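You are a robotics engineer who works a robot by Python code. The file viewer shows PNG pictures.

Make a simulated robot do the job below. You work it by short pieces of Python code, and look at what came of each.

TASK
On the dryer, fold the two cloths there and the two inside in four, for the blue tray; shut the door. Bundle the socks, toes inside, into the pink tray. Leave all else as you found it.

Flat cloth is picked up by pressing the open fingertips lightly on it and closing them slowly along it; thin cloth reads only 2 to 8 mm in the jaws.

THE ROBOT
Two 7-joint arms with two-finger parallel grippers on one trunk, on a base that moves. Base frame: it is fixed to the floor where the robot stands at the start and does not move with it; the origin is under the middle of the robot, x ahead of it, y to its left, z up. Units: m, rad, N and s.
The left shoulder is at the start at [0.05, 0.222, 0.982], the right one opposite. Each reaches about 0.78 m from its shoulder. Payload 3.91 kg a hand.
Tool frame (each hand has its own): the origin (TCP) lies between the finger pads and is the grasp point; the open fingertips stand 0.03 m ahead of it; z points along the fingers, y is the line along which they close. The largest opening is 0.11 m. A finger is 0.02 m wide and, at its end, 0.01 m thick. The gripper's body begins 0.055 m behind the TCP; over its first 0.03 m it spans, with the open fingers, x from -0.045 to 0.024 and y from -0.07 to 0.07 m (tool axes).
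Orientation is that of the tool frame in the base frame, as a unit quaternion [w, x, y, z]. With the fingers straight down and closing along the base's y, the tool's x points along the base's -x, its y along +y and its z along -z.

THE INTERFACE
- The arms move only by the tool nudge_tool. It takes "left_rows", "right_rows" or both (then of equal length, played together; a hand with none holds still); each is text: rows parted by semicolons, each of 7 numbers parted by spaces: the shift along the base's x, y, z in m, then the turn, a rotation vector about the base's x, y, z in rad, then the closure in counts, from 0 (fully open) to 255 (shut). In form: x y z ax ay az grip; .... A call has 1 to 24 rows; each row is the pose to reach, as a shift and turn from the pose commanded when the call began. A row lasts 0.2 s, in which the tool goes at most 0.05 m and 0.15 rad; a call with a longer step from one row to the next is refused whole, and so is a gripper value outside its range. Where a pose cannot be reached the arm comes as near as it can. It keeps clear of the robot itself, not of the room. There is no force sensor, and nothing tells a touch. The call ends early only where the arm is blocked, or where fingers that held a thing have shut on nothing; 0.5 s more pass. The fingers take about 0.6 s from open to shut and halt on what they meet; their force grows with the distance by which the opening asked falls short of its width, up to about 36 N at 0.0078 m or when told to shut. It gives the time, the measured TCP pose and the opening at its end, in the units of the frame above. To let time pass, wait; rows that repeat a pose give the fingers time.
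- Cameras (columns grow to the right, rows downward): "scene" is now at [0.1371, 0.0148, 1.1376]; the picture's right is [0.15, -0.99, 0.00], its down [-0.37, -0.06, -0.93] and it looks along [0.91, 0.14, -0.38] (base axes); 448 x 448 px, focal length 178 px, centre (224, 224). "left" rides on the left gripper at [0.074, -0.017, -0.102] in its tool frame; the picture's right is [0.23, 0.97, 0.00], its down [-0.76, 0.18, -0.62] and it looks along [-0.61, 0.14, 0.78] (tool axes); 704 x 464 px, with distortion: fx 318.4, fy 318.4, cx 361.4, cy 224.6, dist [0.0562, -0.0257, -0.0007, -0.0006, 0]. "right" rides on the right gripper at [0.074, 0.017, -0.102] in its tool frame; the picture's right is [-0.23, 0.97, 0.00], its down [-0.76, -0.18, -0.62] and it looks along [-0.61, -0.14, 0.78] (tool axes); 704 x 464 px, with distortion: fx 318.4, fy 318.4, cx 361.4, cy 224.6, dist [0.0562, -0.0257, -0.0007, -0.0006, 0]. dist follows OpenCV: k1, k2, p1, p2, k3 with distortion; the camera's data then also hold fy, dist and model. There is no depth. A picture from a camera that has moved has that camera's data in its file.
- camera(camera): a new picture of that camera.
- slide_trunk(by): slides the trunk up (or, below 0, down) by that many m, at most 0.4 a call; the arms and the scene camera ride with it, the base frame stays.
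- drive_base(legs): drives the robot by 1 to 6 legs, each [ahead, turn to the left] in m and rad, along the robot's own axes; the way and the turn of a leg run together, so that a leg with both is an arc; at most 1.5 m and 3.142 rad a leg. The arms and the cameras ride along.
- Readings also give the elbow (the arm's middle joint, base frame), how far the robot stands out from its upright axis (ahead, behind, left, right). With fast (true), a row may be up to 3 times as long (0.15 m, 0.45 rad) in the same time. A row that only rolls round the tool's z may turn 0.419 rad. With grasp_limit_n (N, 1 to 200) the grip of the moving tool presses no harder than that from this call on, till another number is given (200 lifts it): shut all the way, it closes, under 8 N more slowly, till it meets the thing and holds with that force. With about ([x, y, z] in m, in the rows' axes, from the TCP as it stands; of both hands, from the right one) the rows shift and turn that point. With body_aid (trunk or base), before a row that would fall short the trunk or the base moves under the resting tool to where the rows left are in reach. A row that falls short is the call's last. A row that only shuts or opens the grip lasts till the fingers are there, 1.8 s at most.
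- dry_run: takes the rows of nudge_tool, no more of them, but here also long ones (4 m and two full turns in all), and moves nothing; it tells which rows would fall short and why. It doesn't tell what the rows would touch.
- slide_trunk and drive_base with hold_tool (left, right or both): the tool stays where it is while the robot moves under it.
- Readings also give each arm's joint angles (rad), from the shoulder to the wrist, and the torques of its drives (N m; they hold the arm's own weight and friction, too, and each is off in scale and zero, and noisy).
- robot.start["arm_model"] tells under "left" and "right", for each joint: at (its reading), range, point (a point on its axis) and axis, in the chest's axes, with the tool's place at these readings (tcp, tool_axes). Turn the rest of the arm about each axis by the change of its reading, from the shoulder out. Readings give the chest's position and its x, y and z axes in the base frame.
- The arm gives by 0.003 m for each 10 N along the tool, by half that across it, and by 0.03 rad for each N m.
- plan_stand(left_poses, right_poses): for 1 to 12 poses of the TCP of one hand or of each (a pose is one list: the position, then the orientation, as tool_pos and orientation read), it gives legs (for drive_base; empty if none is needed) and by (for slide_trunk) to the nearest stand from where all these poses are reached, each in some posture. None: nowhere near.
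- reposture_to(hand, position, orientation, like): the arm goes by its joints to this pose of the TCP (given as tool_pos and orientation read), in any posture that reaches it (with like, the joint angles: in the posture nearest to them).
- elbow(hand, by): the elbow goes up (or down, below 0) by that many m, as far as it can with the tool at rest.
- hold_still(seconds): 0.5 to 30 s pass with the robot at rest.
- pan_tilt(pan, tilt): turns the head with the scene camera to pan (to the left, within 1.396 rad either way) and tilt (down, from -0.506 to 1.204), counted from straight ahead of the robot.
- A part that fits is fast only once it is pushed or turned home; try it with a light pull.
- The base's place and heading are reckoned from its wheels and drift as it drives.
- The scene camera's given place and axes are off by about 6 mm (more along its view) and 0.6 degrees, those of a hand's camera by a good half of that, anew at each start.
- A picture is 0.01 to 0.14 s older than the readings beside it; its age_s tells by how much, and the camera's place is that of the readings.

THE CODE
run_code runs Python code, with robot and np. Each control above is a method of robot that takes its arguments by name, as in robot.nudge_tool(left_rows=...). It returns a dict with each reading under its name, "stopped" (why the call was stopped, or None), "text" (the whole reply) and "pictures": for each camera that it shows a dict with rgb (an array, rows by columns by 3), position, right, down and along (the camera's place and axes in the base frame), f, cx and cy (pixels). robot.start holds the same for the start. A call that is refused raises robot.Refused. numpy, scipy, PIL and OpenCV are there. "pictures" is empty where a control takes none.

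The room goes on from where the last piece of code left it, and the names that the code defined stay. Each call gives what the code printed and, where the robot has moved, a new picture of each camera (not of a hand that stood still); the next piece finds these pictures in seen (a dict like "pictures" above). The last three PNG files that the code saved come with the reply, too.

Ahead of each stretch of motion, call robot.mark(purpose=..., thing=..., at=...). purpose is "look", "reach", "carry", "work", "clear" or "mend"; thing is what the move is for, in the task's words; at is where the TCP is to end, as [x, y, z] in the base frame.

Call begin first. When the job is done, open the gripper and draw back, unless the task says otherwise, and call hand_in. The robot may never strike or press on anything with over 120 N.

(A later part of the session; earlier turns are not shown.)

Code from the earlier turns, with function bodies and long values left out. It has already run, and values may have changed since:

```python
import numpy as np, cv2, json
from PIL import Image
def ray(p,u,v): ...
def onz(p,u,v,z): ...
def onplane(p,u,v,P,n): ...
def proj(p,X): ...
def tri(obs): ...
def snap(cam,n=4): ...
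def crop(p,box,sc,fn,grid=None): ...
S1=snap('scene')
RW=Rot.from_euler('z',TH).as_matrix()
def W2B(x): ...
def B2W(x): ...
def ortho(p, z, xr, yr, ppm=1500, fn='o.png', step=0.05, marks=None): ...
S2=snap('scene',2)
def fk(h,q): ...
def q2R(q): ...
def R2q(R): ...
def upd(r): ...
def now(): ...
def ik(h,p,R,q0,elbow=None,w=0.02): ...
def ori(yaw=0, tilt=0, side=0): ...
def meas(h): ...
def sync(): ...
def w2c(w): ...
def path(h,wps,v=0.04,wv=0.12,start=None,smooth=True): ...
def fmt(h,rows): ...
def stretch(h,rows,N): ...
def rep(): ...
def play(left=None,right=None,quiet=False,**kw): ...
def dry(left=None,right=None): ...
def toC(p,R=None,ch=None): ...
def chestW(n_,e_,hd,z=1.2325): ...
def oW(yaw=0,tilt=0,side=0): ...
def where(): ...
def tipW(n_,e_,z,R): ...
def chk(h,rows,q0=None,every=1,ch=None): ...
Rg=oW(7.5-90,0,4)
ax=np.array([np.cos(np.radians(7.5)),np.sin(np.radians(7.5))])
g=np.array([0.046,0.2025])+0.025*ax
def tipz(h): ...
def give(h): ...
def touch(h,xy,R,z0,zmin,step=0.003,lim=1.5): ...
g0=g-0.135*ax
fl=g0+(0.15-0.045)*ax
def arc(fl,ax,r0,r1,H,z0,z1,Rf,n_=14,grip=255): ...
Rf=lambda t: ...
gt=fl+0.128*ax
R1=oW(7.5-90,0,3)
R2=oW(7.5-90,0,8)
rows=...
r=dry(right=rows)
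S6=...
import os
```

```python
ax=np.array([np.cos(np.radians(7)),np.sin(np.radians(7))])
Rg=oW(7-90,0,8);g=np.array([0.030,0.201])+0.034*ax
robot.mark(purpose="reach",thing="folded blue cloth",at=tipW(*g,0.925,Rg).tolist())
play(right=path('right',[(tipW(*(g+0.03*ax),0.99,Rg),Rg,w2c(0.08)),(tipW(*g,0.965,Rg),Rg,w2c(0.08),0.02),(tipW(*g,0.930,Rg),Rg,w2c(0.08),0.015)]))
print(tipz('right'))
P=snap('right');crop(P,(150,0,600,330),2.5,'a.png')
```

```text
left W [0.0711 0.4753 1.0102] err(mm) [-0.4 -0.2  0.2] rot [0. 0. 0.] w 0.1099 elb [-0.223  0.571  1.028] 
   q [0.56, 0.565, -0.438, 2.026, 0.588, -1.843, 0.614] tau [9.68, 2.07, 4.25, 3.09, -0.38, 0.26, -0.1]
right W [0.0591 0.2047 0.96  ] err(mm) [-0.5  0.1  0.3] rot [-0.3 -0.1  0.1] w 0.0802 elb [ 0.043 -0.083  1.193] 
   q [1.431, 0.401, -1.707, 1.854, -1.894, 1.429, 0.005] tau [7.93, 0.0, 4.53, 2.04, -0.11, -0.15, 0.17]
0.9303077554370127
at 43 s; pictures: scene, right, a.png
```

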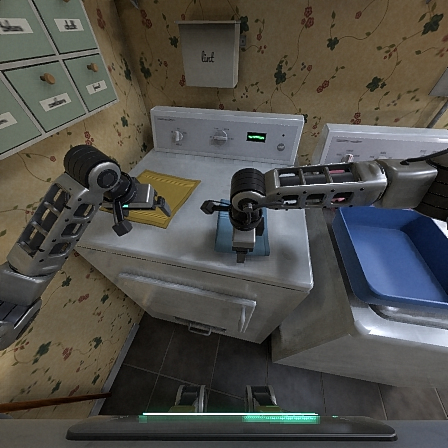

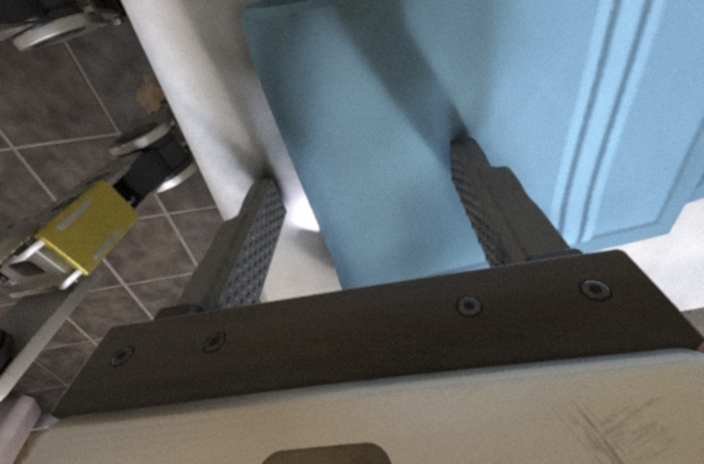

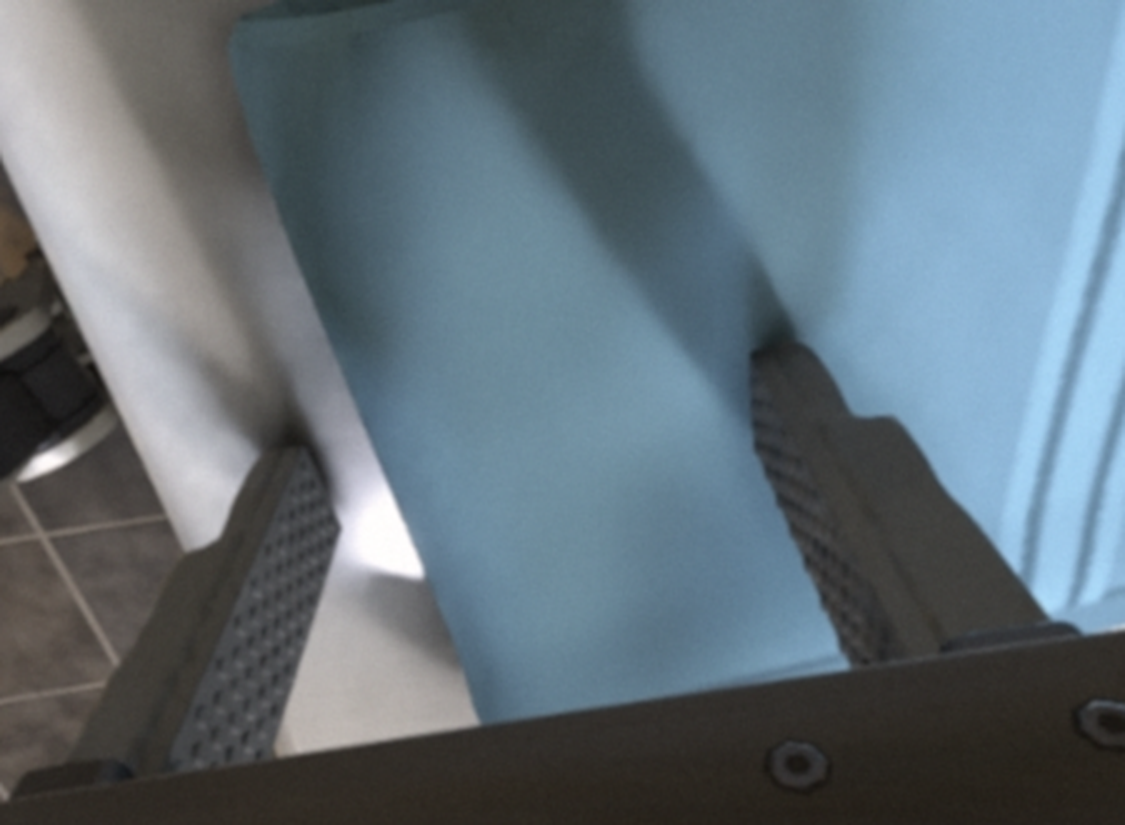

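```python
zc=touch('right',g,Rg,0.924,0.918,step=0.003,lim=1.5)
Rg2=oW(7-90,0,10)
play(right=path('right',[(tipW(*g,zc+0.001,Rg2),Rg2,255,0.04,11),(None,None,255,0.04,2)]))
print(tipz('right'))
P=snap('right');crop(P,(150,0,600,330),2.5,'a.png');S=snap('scene');crop(S,(190,170,300,280),9,'b.png')
```

```text
cmd 0.9240 tip 0.9279 give 3.9 [5.99, -0.07, 3.43, 1.13, 0.13, -0.4, 0.07] [-0.4 -0.2  0.1]
left W [0.0706 0.4754 1.0103] err(mm) [-0.9 -0.1  0.3] rot [0. 0. 0.] w 0.1099 elb [-0.223  0.571  1.028] 
   q [0.559, 0.565, -0.438, 2.025, 0.588, -1.843, 0.614] tau [10.06, 1.78, 3.8, 3.62, -0.34, 0.17, -0.14]
right W [0.0598 0.2061 0.9621] err(mm) [1.2 1.6 7.6] rot [-0.3 -0.9 -0.2] w 0.0138 elb [ 0.044 -0.083  1.194] 
   q [1.433, 0.403, -1.712, 1.883, -1.946, 1.426, 0.045] tau [3.59, 0.07, 0.63, 2.25, 0.95, 0.3, 0.15]
0.9326474052988832
at 46 s; pictures: scene, right, a.png, b.png
```

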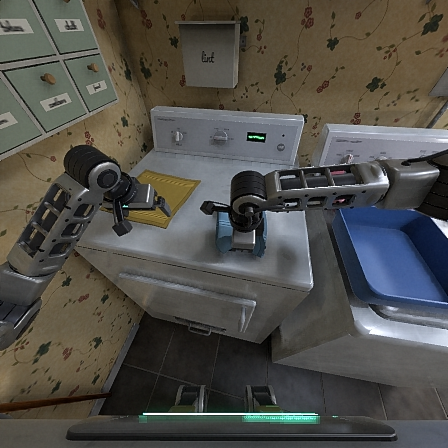

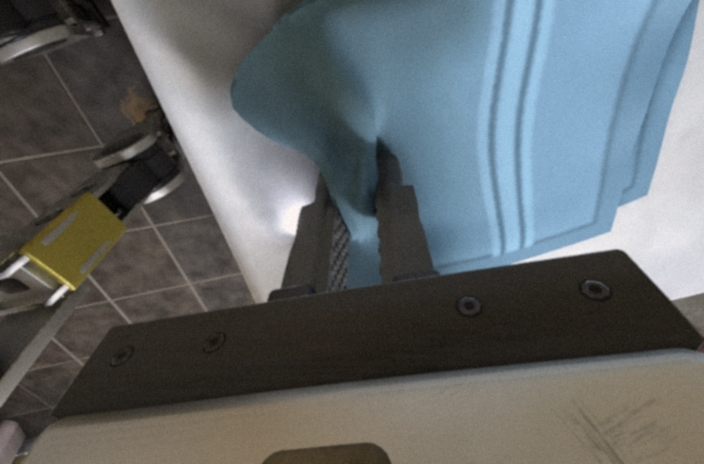

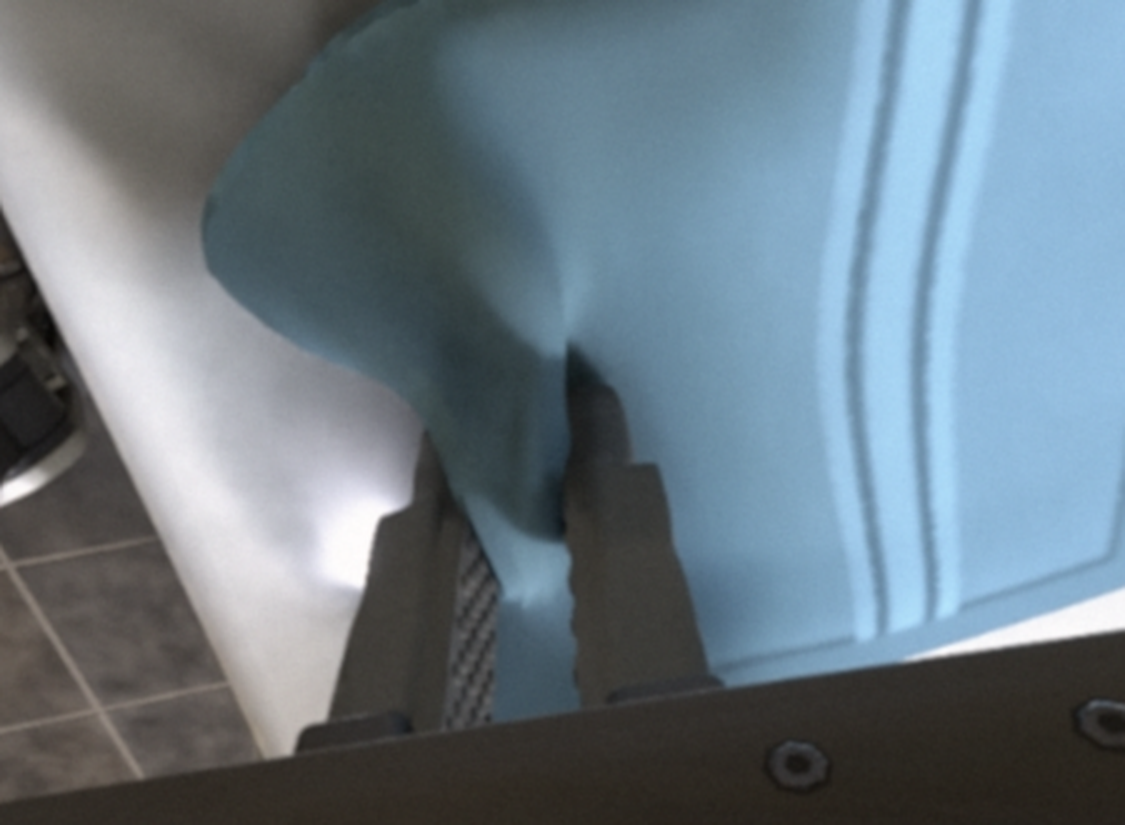

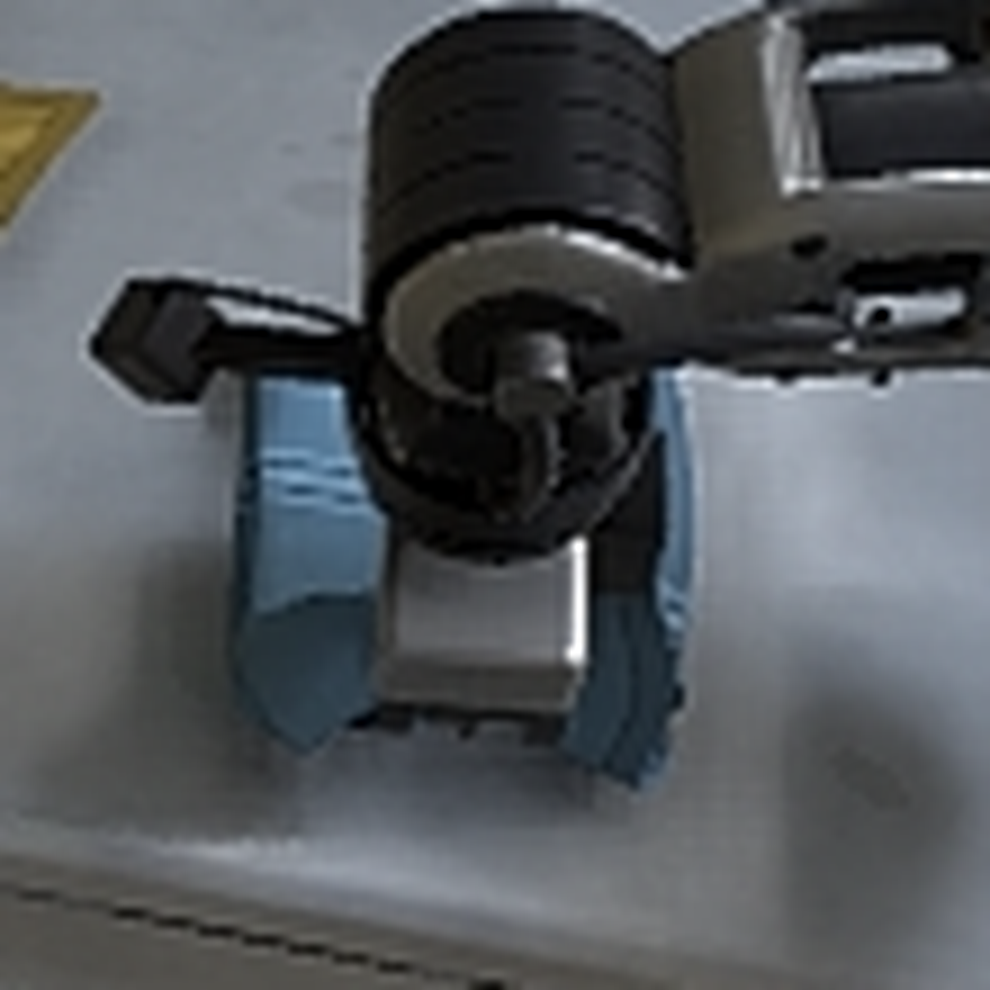

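```python
robot.mark(purpose="carry",thing="folded blue cloth to the blue tray",at=W2B([0.04,-0.18,0.99]).tolist())
Rc_=oW(4-90,0,10)
rows=path('right',[(tipW(*(g+0.01*ax),0.96,Rg2),Rg2,255,0.015),(tipW(*(g+0.05*ax),1.07,Rg2),Rg2,255,0.03),(tipW(0.12,0.12,1.16,Rc_),Rc_,255,0.03)])
r=dry(right=rows)
if 'every row' in r['text']:
    play(right=rows)
    S=snap('scene');crop(S,(150,60,400,310),5,'b.png')
```

```text
every row is in reach
left W [0.0712 0.4755 1.01  ] err(mm) [-0.4 -0.   0. ] rot [ 0.   0.1 -0. ] w 0.1099 elb [-0.223  0.571  1.027] 
   q [0.564, 0.564, -0.438, 2.026, 0.59, -1.848, 0.614] tau [10.32, 1.7, 4.01, 3.35, -0.43, 0.12, -0.09]
right W [0.1142 0.1198 1.1899] err(mm) [-0.6  0.1  0.4] rot [-0.2  0.2  0.3] w 0.013 elb [ 0.02  -0.154  1.3  ] 
   q [1.826, 0.642, -1.41, 1.803, -1.466, 1.784, -0.269] tau [8.49, -0.35, 4.81, -1.98, -0.31, -0.05, 0.26]
at 50 s; pictures: scene, right, b.png
```

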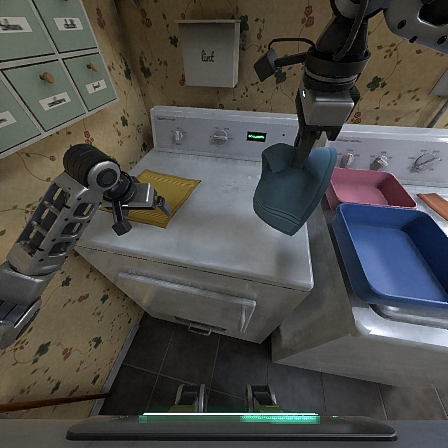

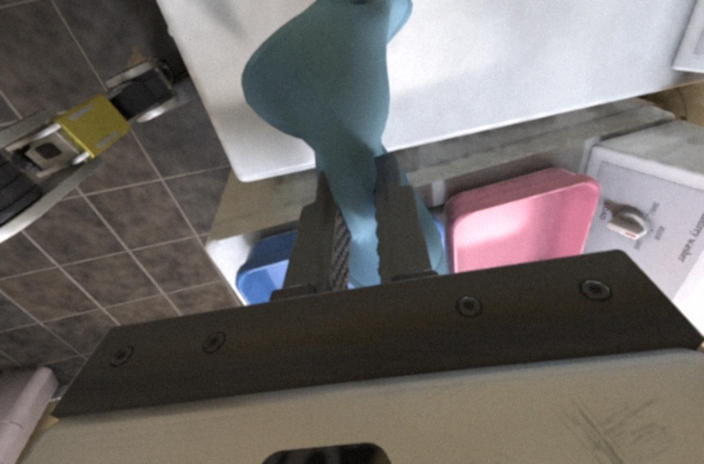

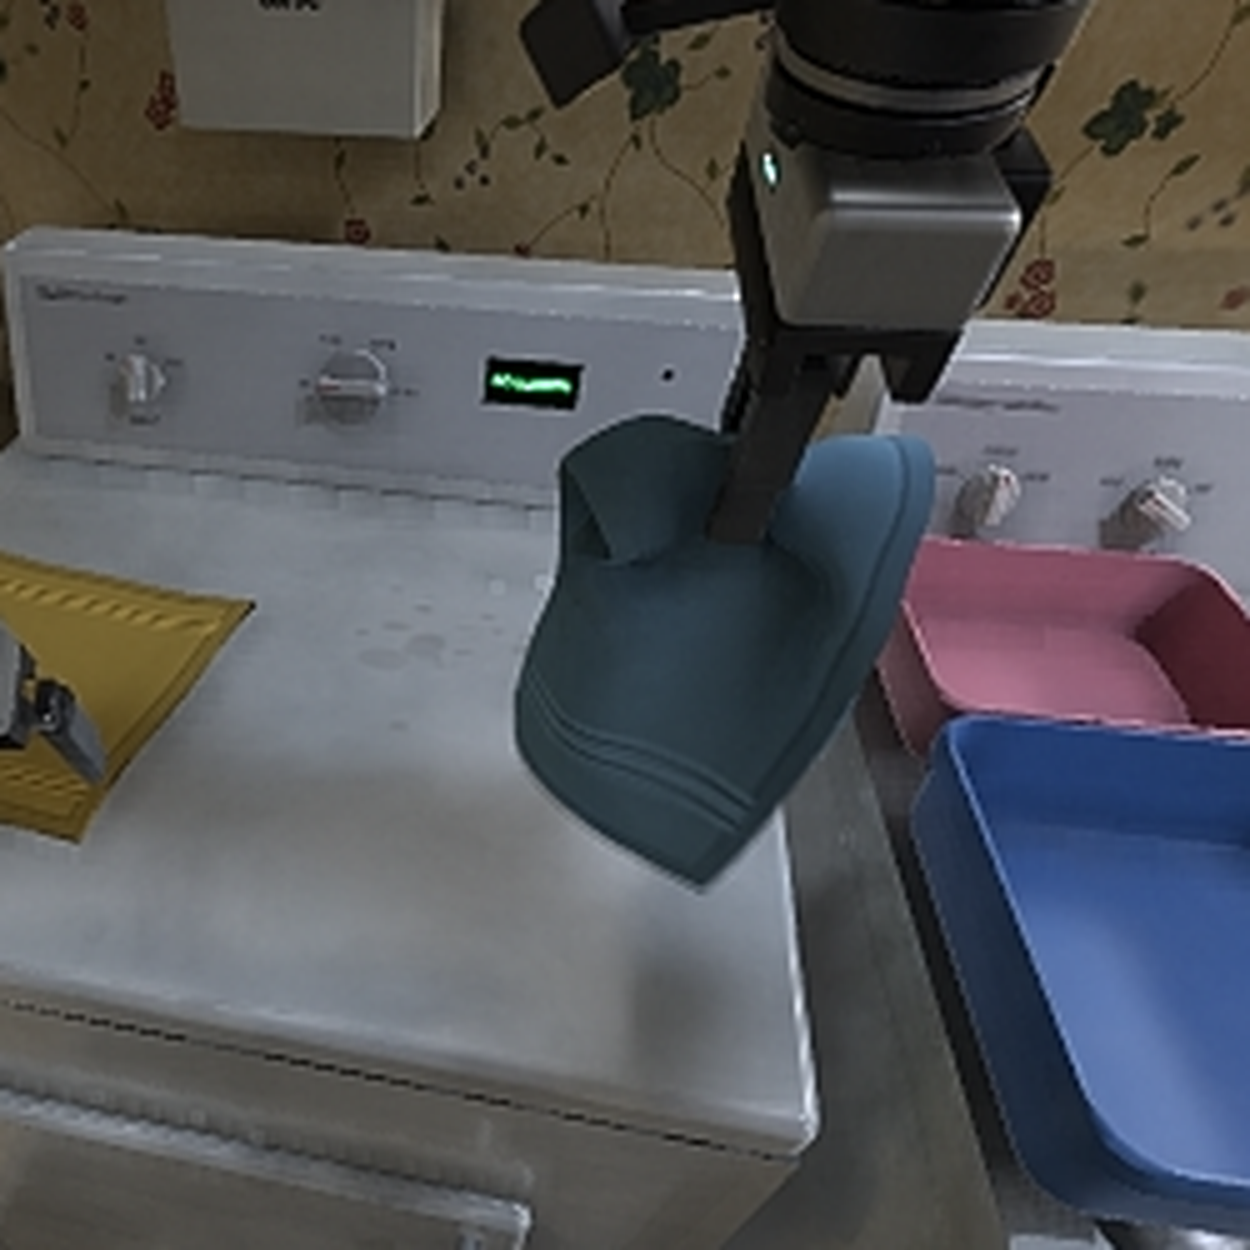

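```python
print(B2W(onplane(S,290.6,237.6,W2B([0.12,0,0]),RW[:,0])),B2W(onplane(S,290.6,237.6,W2B([0.14,0,0]),RW[:,0])))
Rt=oW(2.5-90,0,12)
rows=path('right',[(tipW(0.14,0.03,1.185,Rt),Rt,255,0.035),(tipW(0.17,-0.12,1.185,Rt),Rt,255,0.035),(tipW(0.178,-0.17,1.16,Rt),Rt,255,0.025),(tipW(0.18,-0.173,1.085,Rt),Rt,255,0.02),(tipW(0.16,-0.174,1.055,Rt),Rt,255,0.018),(tipW(0.12,-0.176,1.02,Rt),Rt,255,0.018),(tipW(0.08,-0.178,0.98,Rt),Rt,255,0.018),(tipW(0.062,-0.179,0.955,Rt),Rt,255,0.015)])
chk('right',rows,every=4);r=dry(right=rows)
if 'every row' in r['text']:
    play(right=rows)
    S=snap('scene');crop(S,(280,140,448,320),7,'b.png')
```

```text
[0.12   0.0628 0.9313] [0.14   0.0555 0.9071]
0 [0.121 0.09  1.198] [ 1.84  0.73 -1.4   1.82 -1.46  1.8  -0.32] err 0.0000 0.000 elb [ 0.01 -0.18  1.3 ]
4 [ 0.146 -0.03   1.214] [ 1.86  1.04 -1.37  1.81 -1.49  1.85 -0.62] err 0.0000 0.000 elb [-0.04 -0.25  1.29]
8 [ 0.166 -0.137  1.206] [ 1.84  1.24 -1.38  1.69 -1.55  1.83 -0.96] err 0.0000 0.000 elb [-0.09 -0.29  1.27]
12 [ 0.173 -0.172  1.152] [ 1.74  1.34 -1.43  1.7  -1.6   1.69 -1.06] err 0.0000 0.000 elb [-0.11 -0.31  1.25]
16 [ 0.16  -0.174  1.094] [ 1.64  1.42 -1.5   1.8  -1.63  1.53 -1.04] err 0.0000 0.000 elb [-0.13 -0.32  1.24]
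20 [ 0.114 -0.176  1.049] [ 1.57  1.58 -1.56  2.   -1.69  1.4  -0.98] err 0.0000 0.000 elb [-0.17 -0.33  1.23]
24 [ 0.074 -0.178  1.009] [ 1.5   1.69 -1.65  2.14 -1.77  1.27 -0.93] err 0.0000 0.000 elb [-0.2  -0.34  1.23]
27 [ 0.056 -0.179  0.984] [ 1.45  1.73 -1.71  2.18 -1.83  1.19 -0.9 ] err 0.0000 0.000 elb [-0.22 -0.34  1.23]
every row is in reach
left W [0.071  0.4756 1.0099] err(mm) [-0.6  0.1 -0.1] rot [ 0.   0.1 -0. ] w 0.1099 elb [-0.221  0.571  1.026] 
   q [0.567, 0.564, -0.436, 2.028, 0.593, -1.854, 0.614] tau [10.18, 2.68, 4.16, 3.35, -0.39, 0.22, -0.15]
right W [ 0.0557 -0.179   0.9863] err(mm) [-0.   0.3  2. ] rot [-0.4 -0.4  0.1] w 0.0132 elb [-0.218 -0.34   1.233] 
   q [1.449, 1.737, -1.689, 2.19, -1.833, 1.19, -0.906] tau [1.56, 2.01, 3.33, 1.14, 0.33, 0.23, 0.17]
at 59 s; pictures: scene, right, b.png
```

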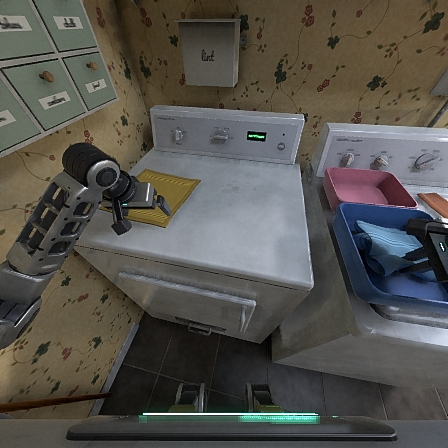

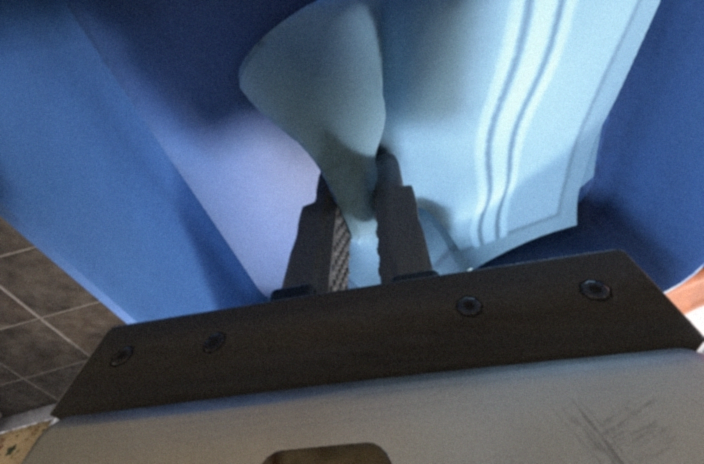

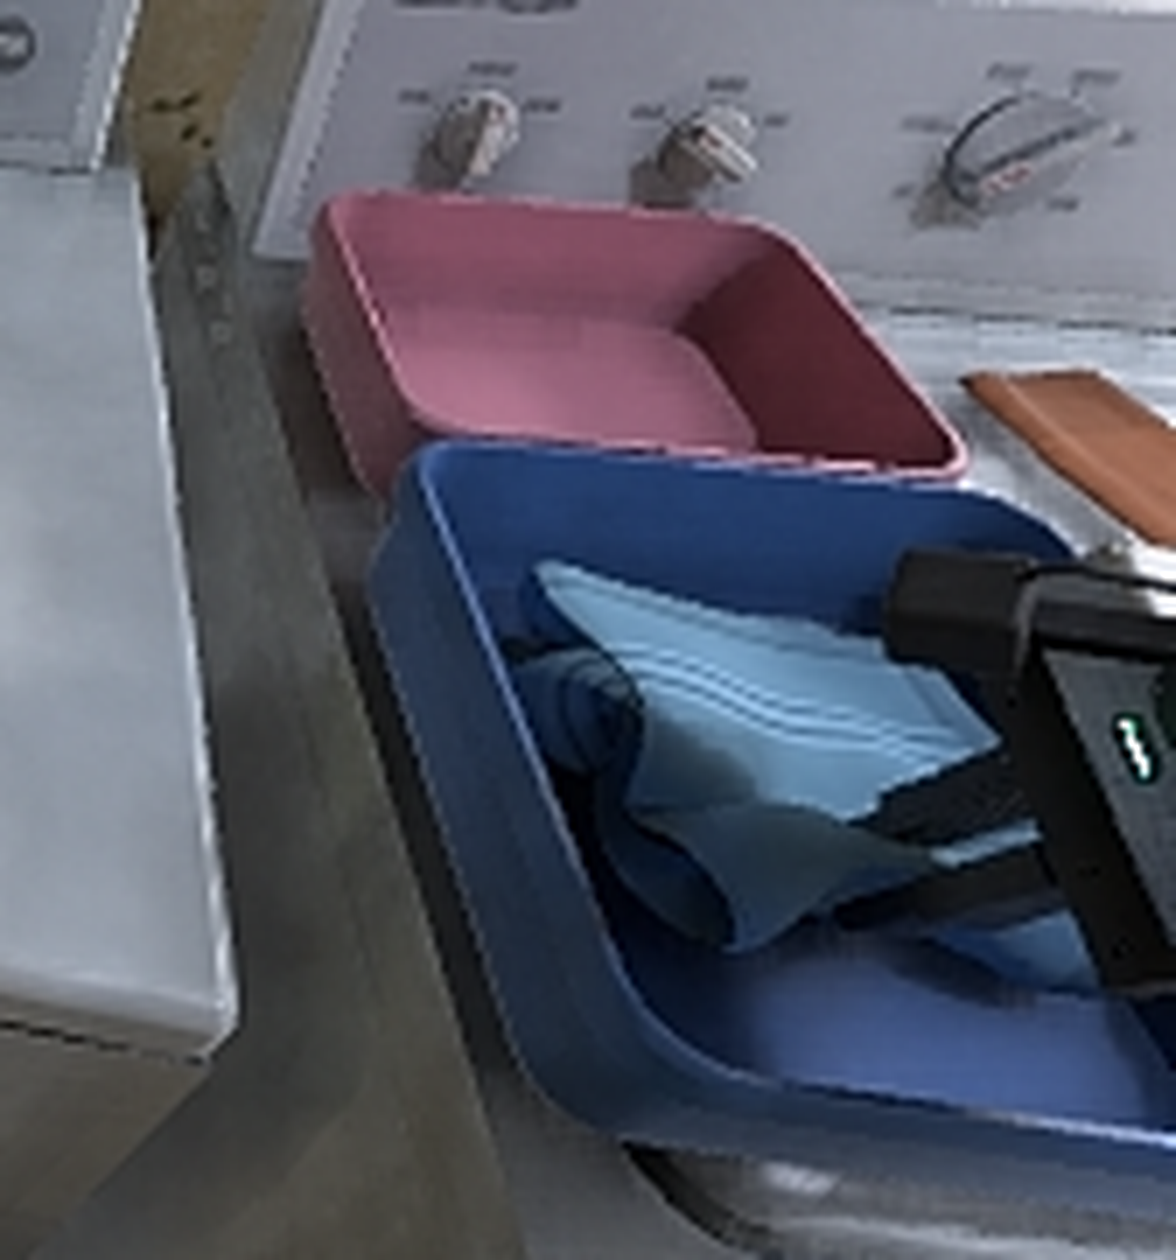

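```python
robot.mark(purpose="mend",thing="folded blue cloth, lay it flat in the blue tray",at=W2B([0.04,-0.18,0.99]).tolist())
Rt2=oW(2.5-90,0,25)
rows=path('right',[(tipW(0.08,-0.178,1.01,Rt),Rt,255,0.03),(tipW(0.16,-0.175,1.125,Rt2),Rt2,255,0.03),(tipW(0.235,-0.171,1.15,Rt2),Rt2,255,0.025)])
r=dry(right=rows)
if 'every row' in r['text']:
    play(right=rows)
    S=snap('scene');crop(S,(280,100,448,300),6,'b.png')
```

```text
every row is in reach
left W [0.0712 0.4754 1.0101] err(mm) [-0.3 -0.1  0.1] rot [ 0.   0.1 -0. ] w 0.1099 elb [-0.221  0.571  1.026] 
   q [0.565, 0.564, -0.436, 2.026, 0.592, -1.852, 0.614] tau [10.04, 2.31, 3.97, 3.28, -0.36, 0.21, -0.11]
right W [ 0.2217 -0.1711  1.1772] err(mm) [-0.7  0.4  0. ] rot [ 0.4  0.3 -0. ] w 0.0127 elb [-0.098 -0.3    1.252] 
   q [1.73, 1.304, -1.377, 1.635, -1.707, 1.536, -1.093] tau [6.2, -0.8, 5.46, 0.56, -0.34, -0.76, 0.2]
at 62 s; pictures: scene, right, b.png
```

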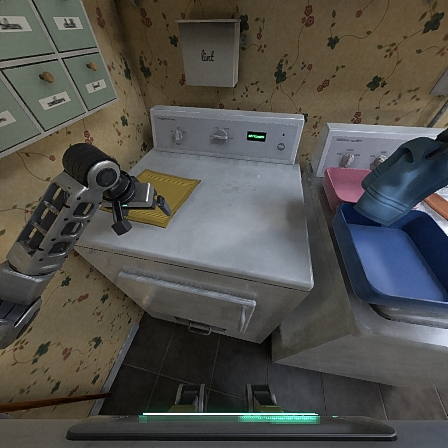

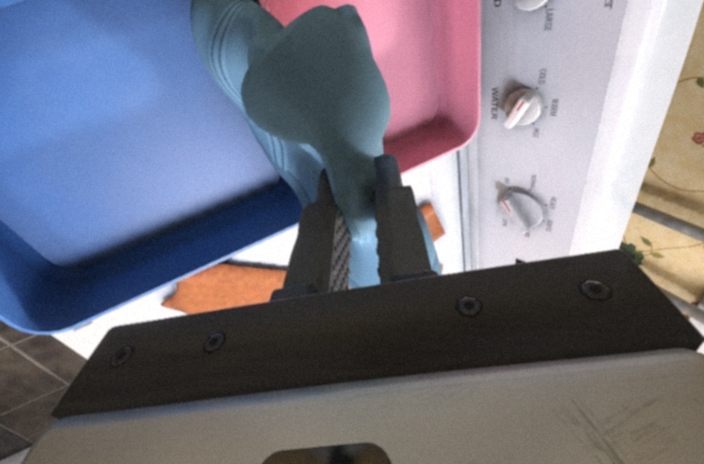

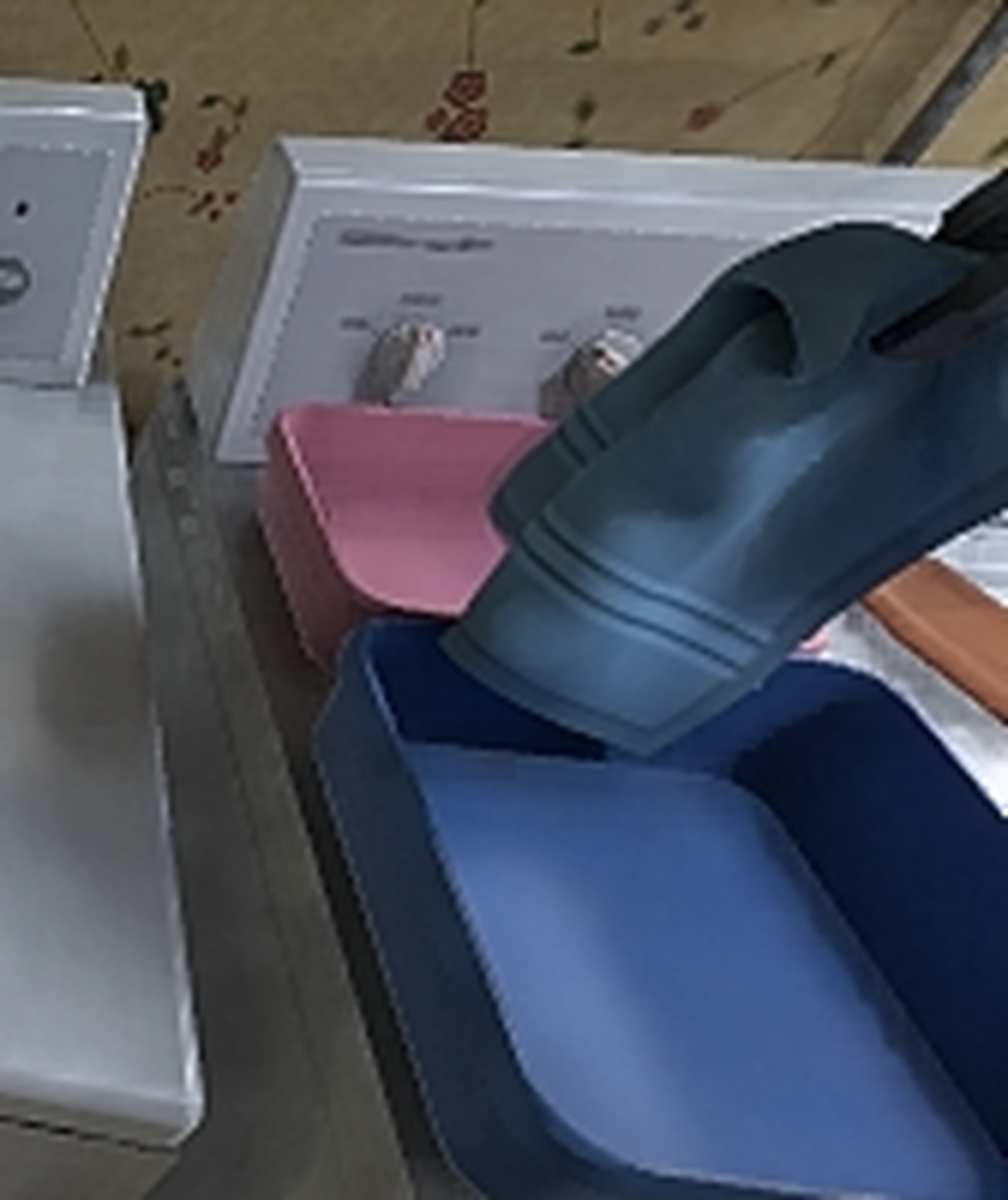

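```python
P=snap('right');crop(P,(150,0,450,260),4,'a.png')
for e_ in (-0.24,-0.25,-0.26): 
    X=onplane(S,388,225.8,W2B([0,e_,0]),RW[:,1]);print(B2W(X),proj(P,X))
for e_ in (-0.09,-0.10,-0.11,-0.12): 
    X=onplane(S,353.3,207.5,W2B([0,e_,0]),RW[:,1]);print(B2W(X),proj(P,X))
```

```text
[ 0.2365 -0.24    0.9223] [[293.8526 153.4887]]
[ 0.2473 -0.25    0.9124] [[302.9504 155.5004]]
[ 0.258  -0.26    0.9025] [[311.3037 157.3434]]
[ 0.2032 -0.09    1.0028] [[199.724  -5.49 ]]
[ 0.2185 -0.1     0.9905] [[228.826    8.2812]]
[ 0.2339 -0.11    0.9782] [[253.3511  19.9271]]
[ 0.2492 -0.12    0.9659] [[274.2717  29.8667]]
at 63 s; pictures: a.png
```

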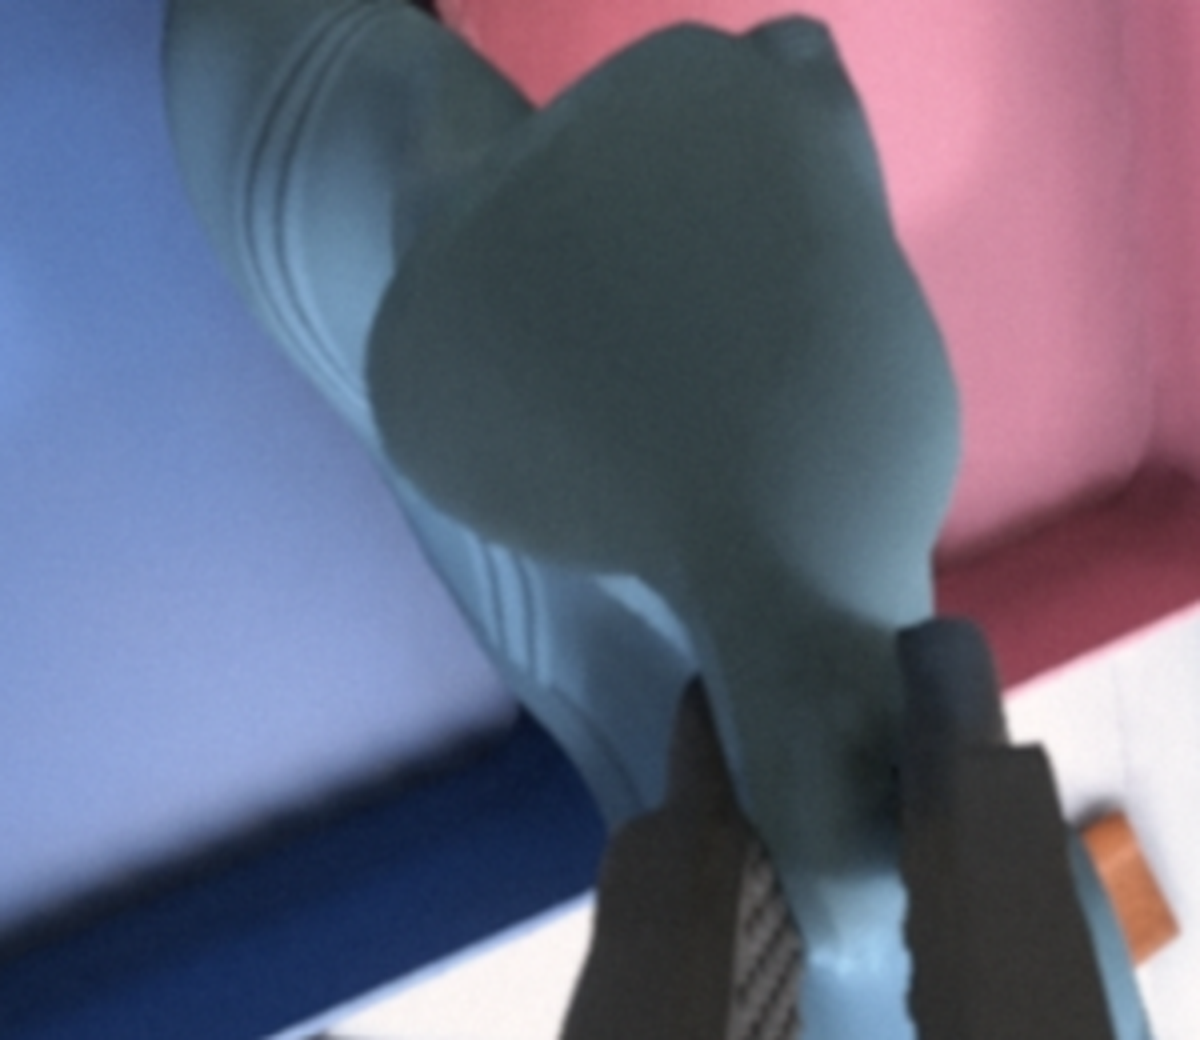

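```python
rows=path('right',[(tipW(0.205,-0.175,1.132,Rt2),Rt2,255,0.015),(tipW(0.15,-0.178,1.112,Rt2),Rt2,255,0.015),(tipW(0.115,-0.18,1.08,Rt2),Rt2,255,0.015)])
play(right=rows)
S=snap('scene');crop(S,(300,150,448,320),7,'b.png');P=snap('right');crop(P,(150,0,600,300),2.5,'a.png')
```

```text
left W [0.0711 0.4753 1.0101] err(mm) [-0.4 -0.2  0.1] rot [ 0.   0.1 -0. ] w 0.1099 elb [-0.221  0.571  1.026] 
   q [0.565, 0.564, -0.436, 2.026, 0.592, -1.852, 0.614] tau [10.05, 2.9, 3.6, 3.04, -0.37, 0.16, -0.1]
right W [ 0.101  -0.1804  1.1069] err(mm) [-1.4  0.2 -0.3] rot [0. 0. 0.] w 0.0127 elb [-0.218 -0.34   1.235] 
   q [1.595, 1.737, -1.419, 2.175, -1.723, 1.358, -0.955] tau [2.76, -0.05, 5.01, -0.39, -0.23, -0.57, 0.13]
at 67 s; pictures: scene, right, b.png, a.png
```

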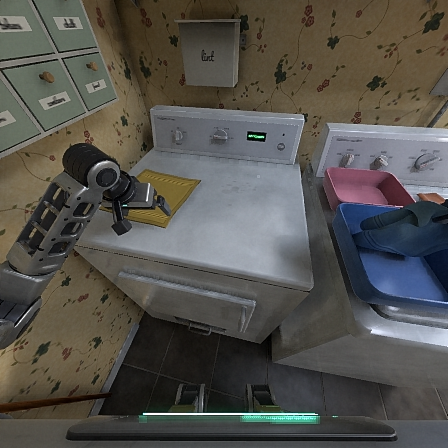

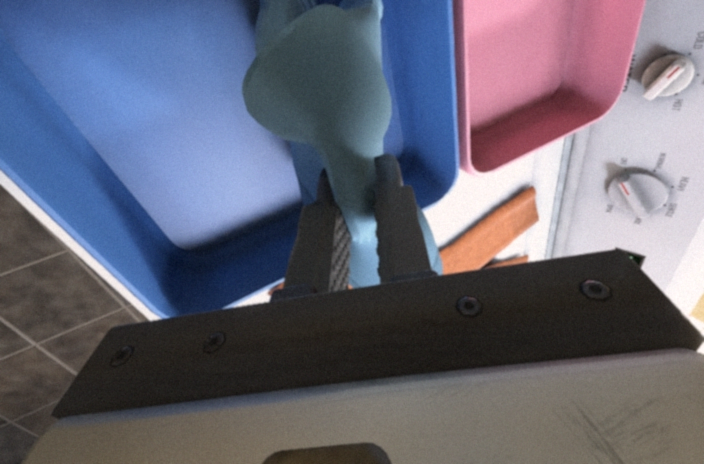

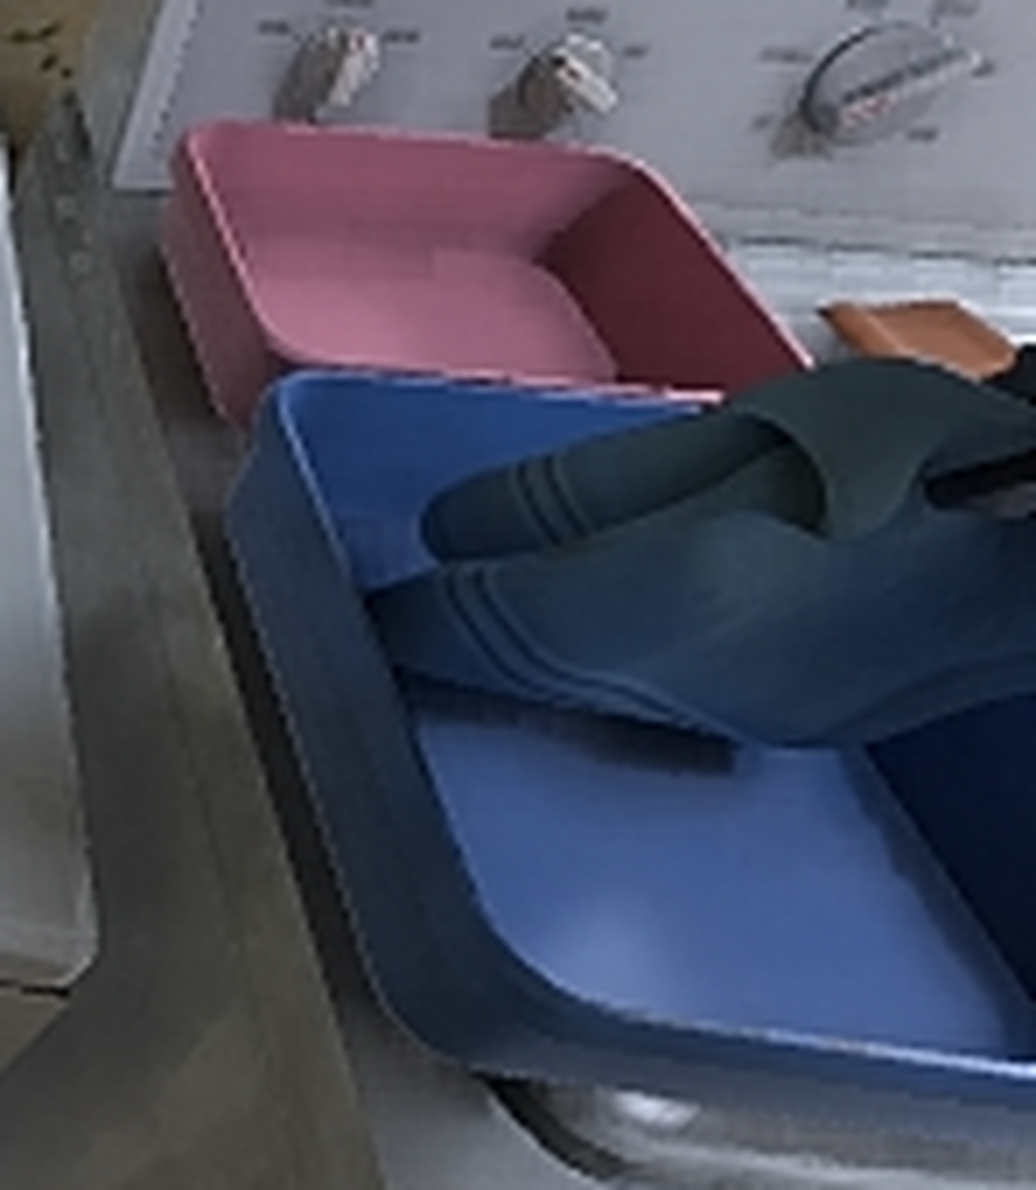

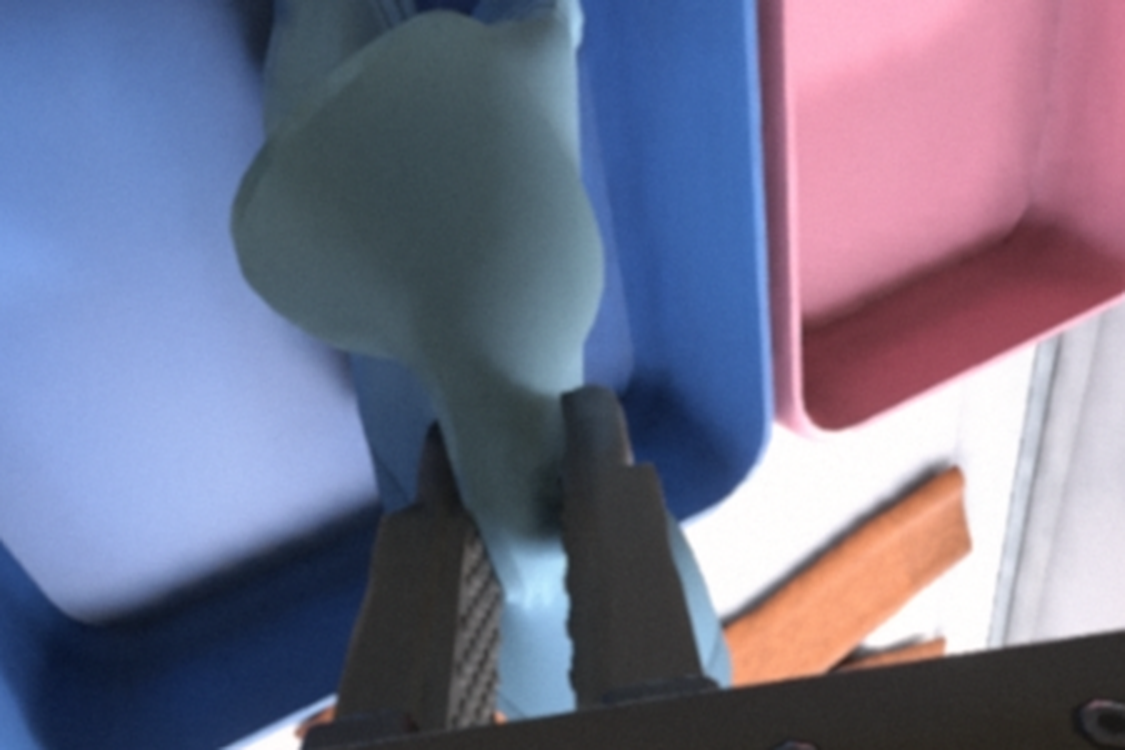

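```python
Rt3=oW(2.5-90,0,20)
rows=path('right',[(tipW(0.135,-0.183,1.05,Rt2),Rt2,255,0.015),(tipW(0.115,-0.184,1.015,Rt2),Rt2,255,0.015),(tipW(0.075,-0.184,0.985,Rt3),Rt3,255,0.015),(tipW(0.058,-0.184,0.962,Rt),Rt,255,0.015)])
play(right=rows)
S=snap('scene');crop(S,(300,150,448,320),7,'b.png');P=snap('right');crop(P,(150,0,700,330),2.2,'a.png')
```

```text
left W [0.0711 0.4754 1.0102] err(mm) [-0.4 -0.1  0.2] rot [0. 0. 0.] w 0.1099 elb [-0.221  0.571  1.026] 
   q [0.567, 0.564, -0.436, 2.028, 0.593, -1.854, 0.614] tau [9.9, 2.18, 3.61, 3.69, -0.36, 0.16, -0.09]
right W [ 0.0515 -0.1843  0.9918] err(mm) [-0.3 -0.   0.5] rot [-0.2 -0.4  0.1] w 0.0127 elb [-0.226 -0.341  1.235] 
   q [1.443, 1.765, -1.667, 2.199, -1.812, 1.201, -0.93] tau [1.97, 2.06, 4.16, 1.45, -0.06, -0.11, 0.17]
at 69 s; pictures: scene, right, b.png, a.png
```

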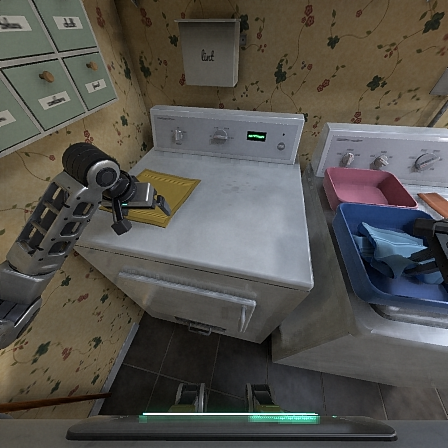

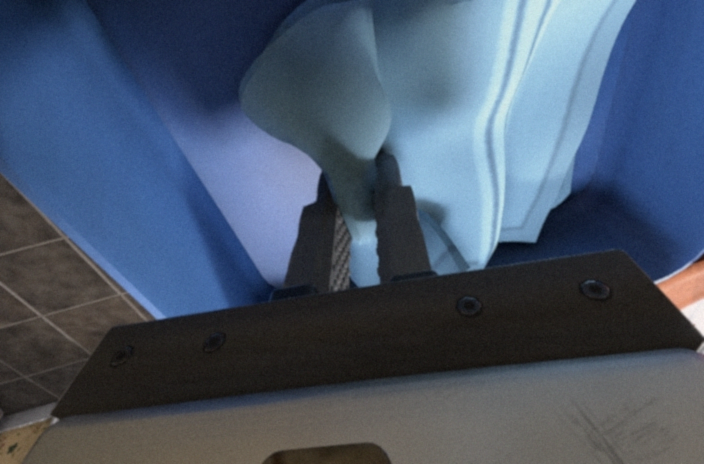

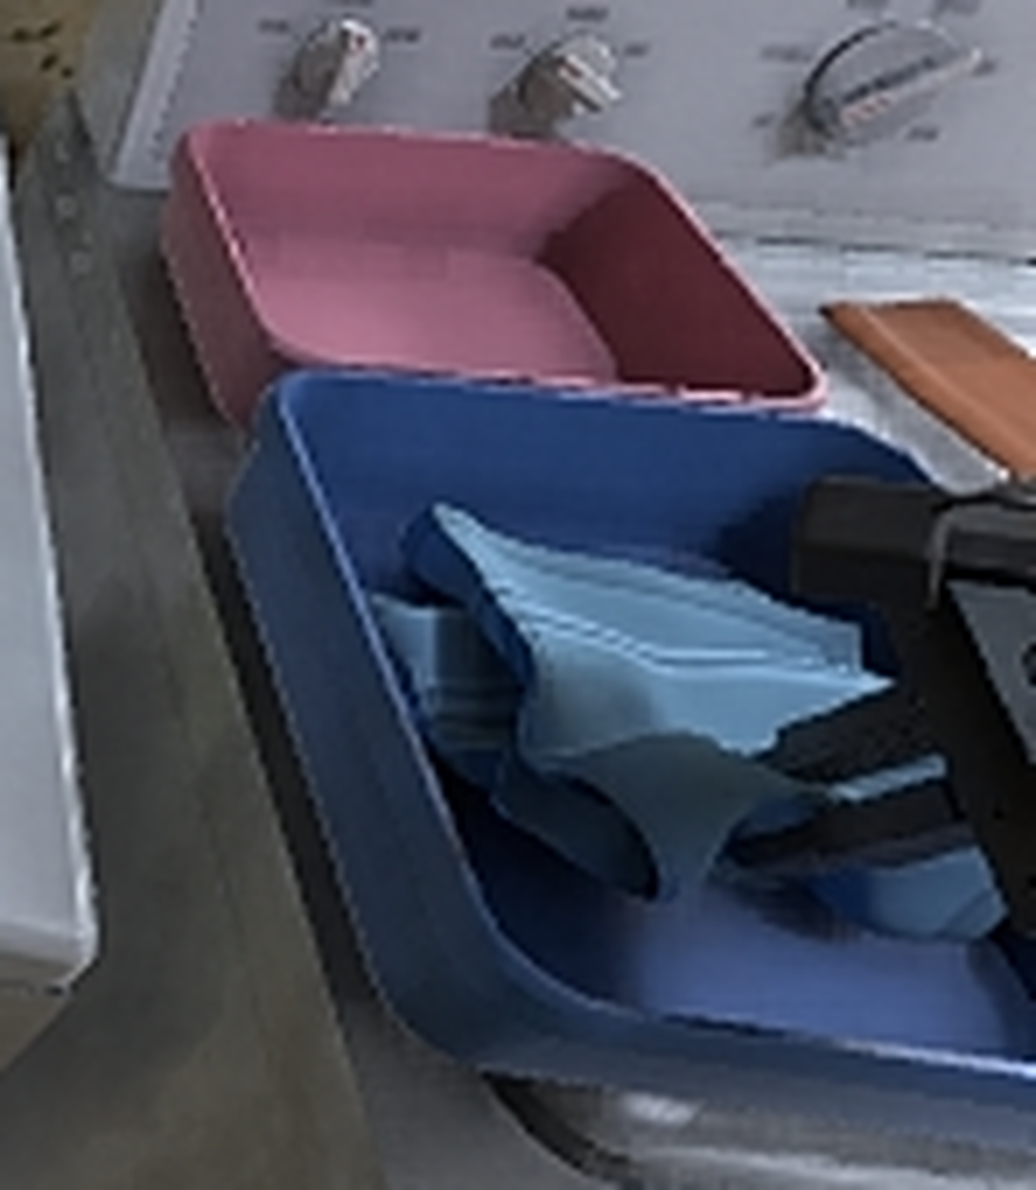

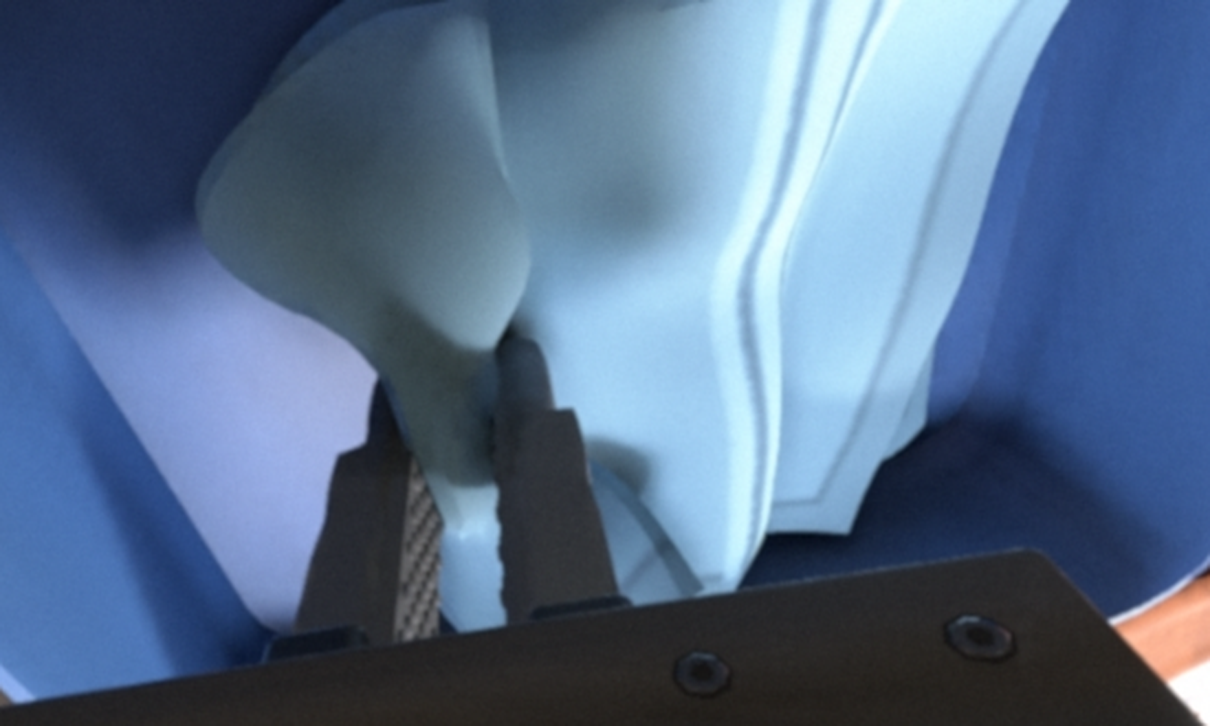

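```python
Rt0=oW(2.5-90,0,6)
play(right=path('right',[(tipW(0.038,-0.182,0.964,Rt0),Rt0,255,0.01)]),quiet=True)
robot.mark(purpose="clear",thing="folded blue cloth",at=W2B([0.08,-0.1,1.11]).tolist())
play(right=path('right',[(tipW(0.040,-0.182,0.968,Rt0),Rt0,w2c(0.06),0.04,4),(tipW(0.045,-0.18,1.03,Rt0),Rt0,w2c(0.06),0.02),(tipW(0.08,-0.10,1.08,Rt0),Rt0,w2c(0.06),0.03)]))
S=snap('scene');crop(S,(300,150,448,320),7,'b.png');P=snap('right');ortho(P,0.94,(-0.1,0.3),(-0.35,0.0),2500,'a.png',0.05)
```

```text
left W [0.071  0.4754 1.0095] err(mm) [-0.5 -0.1 -0.5] rot [ 0.   0.1 -0. ] w 0.1099 elb [-0.223  0.571  1.027] 
   q [0.562, 0.564, -0.438, 2.026, 0.59, -1.848, 0.614] tau [10.38, 2.52, 4.29, 3.92, -0.28, 0.14, -0.08]
right W [ 0.076  -0.1     1.1098] err(mm) [-0.9  0.1 -0. ] rot [-0.  -0.1 -0.5] w 0.0602 elb [-0.127 -0.316  1.241] 
   q [1.623, 1.421, -1.388, 2.138, -1.52, 1.698, -0.686] tau [4.57, 0.16, 4.54, -0.79, -0.02, -0.25, 0.1]
at 73 s; pictures: scene, right, b.png, a.png
```

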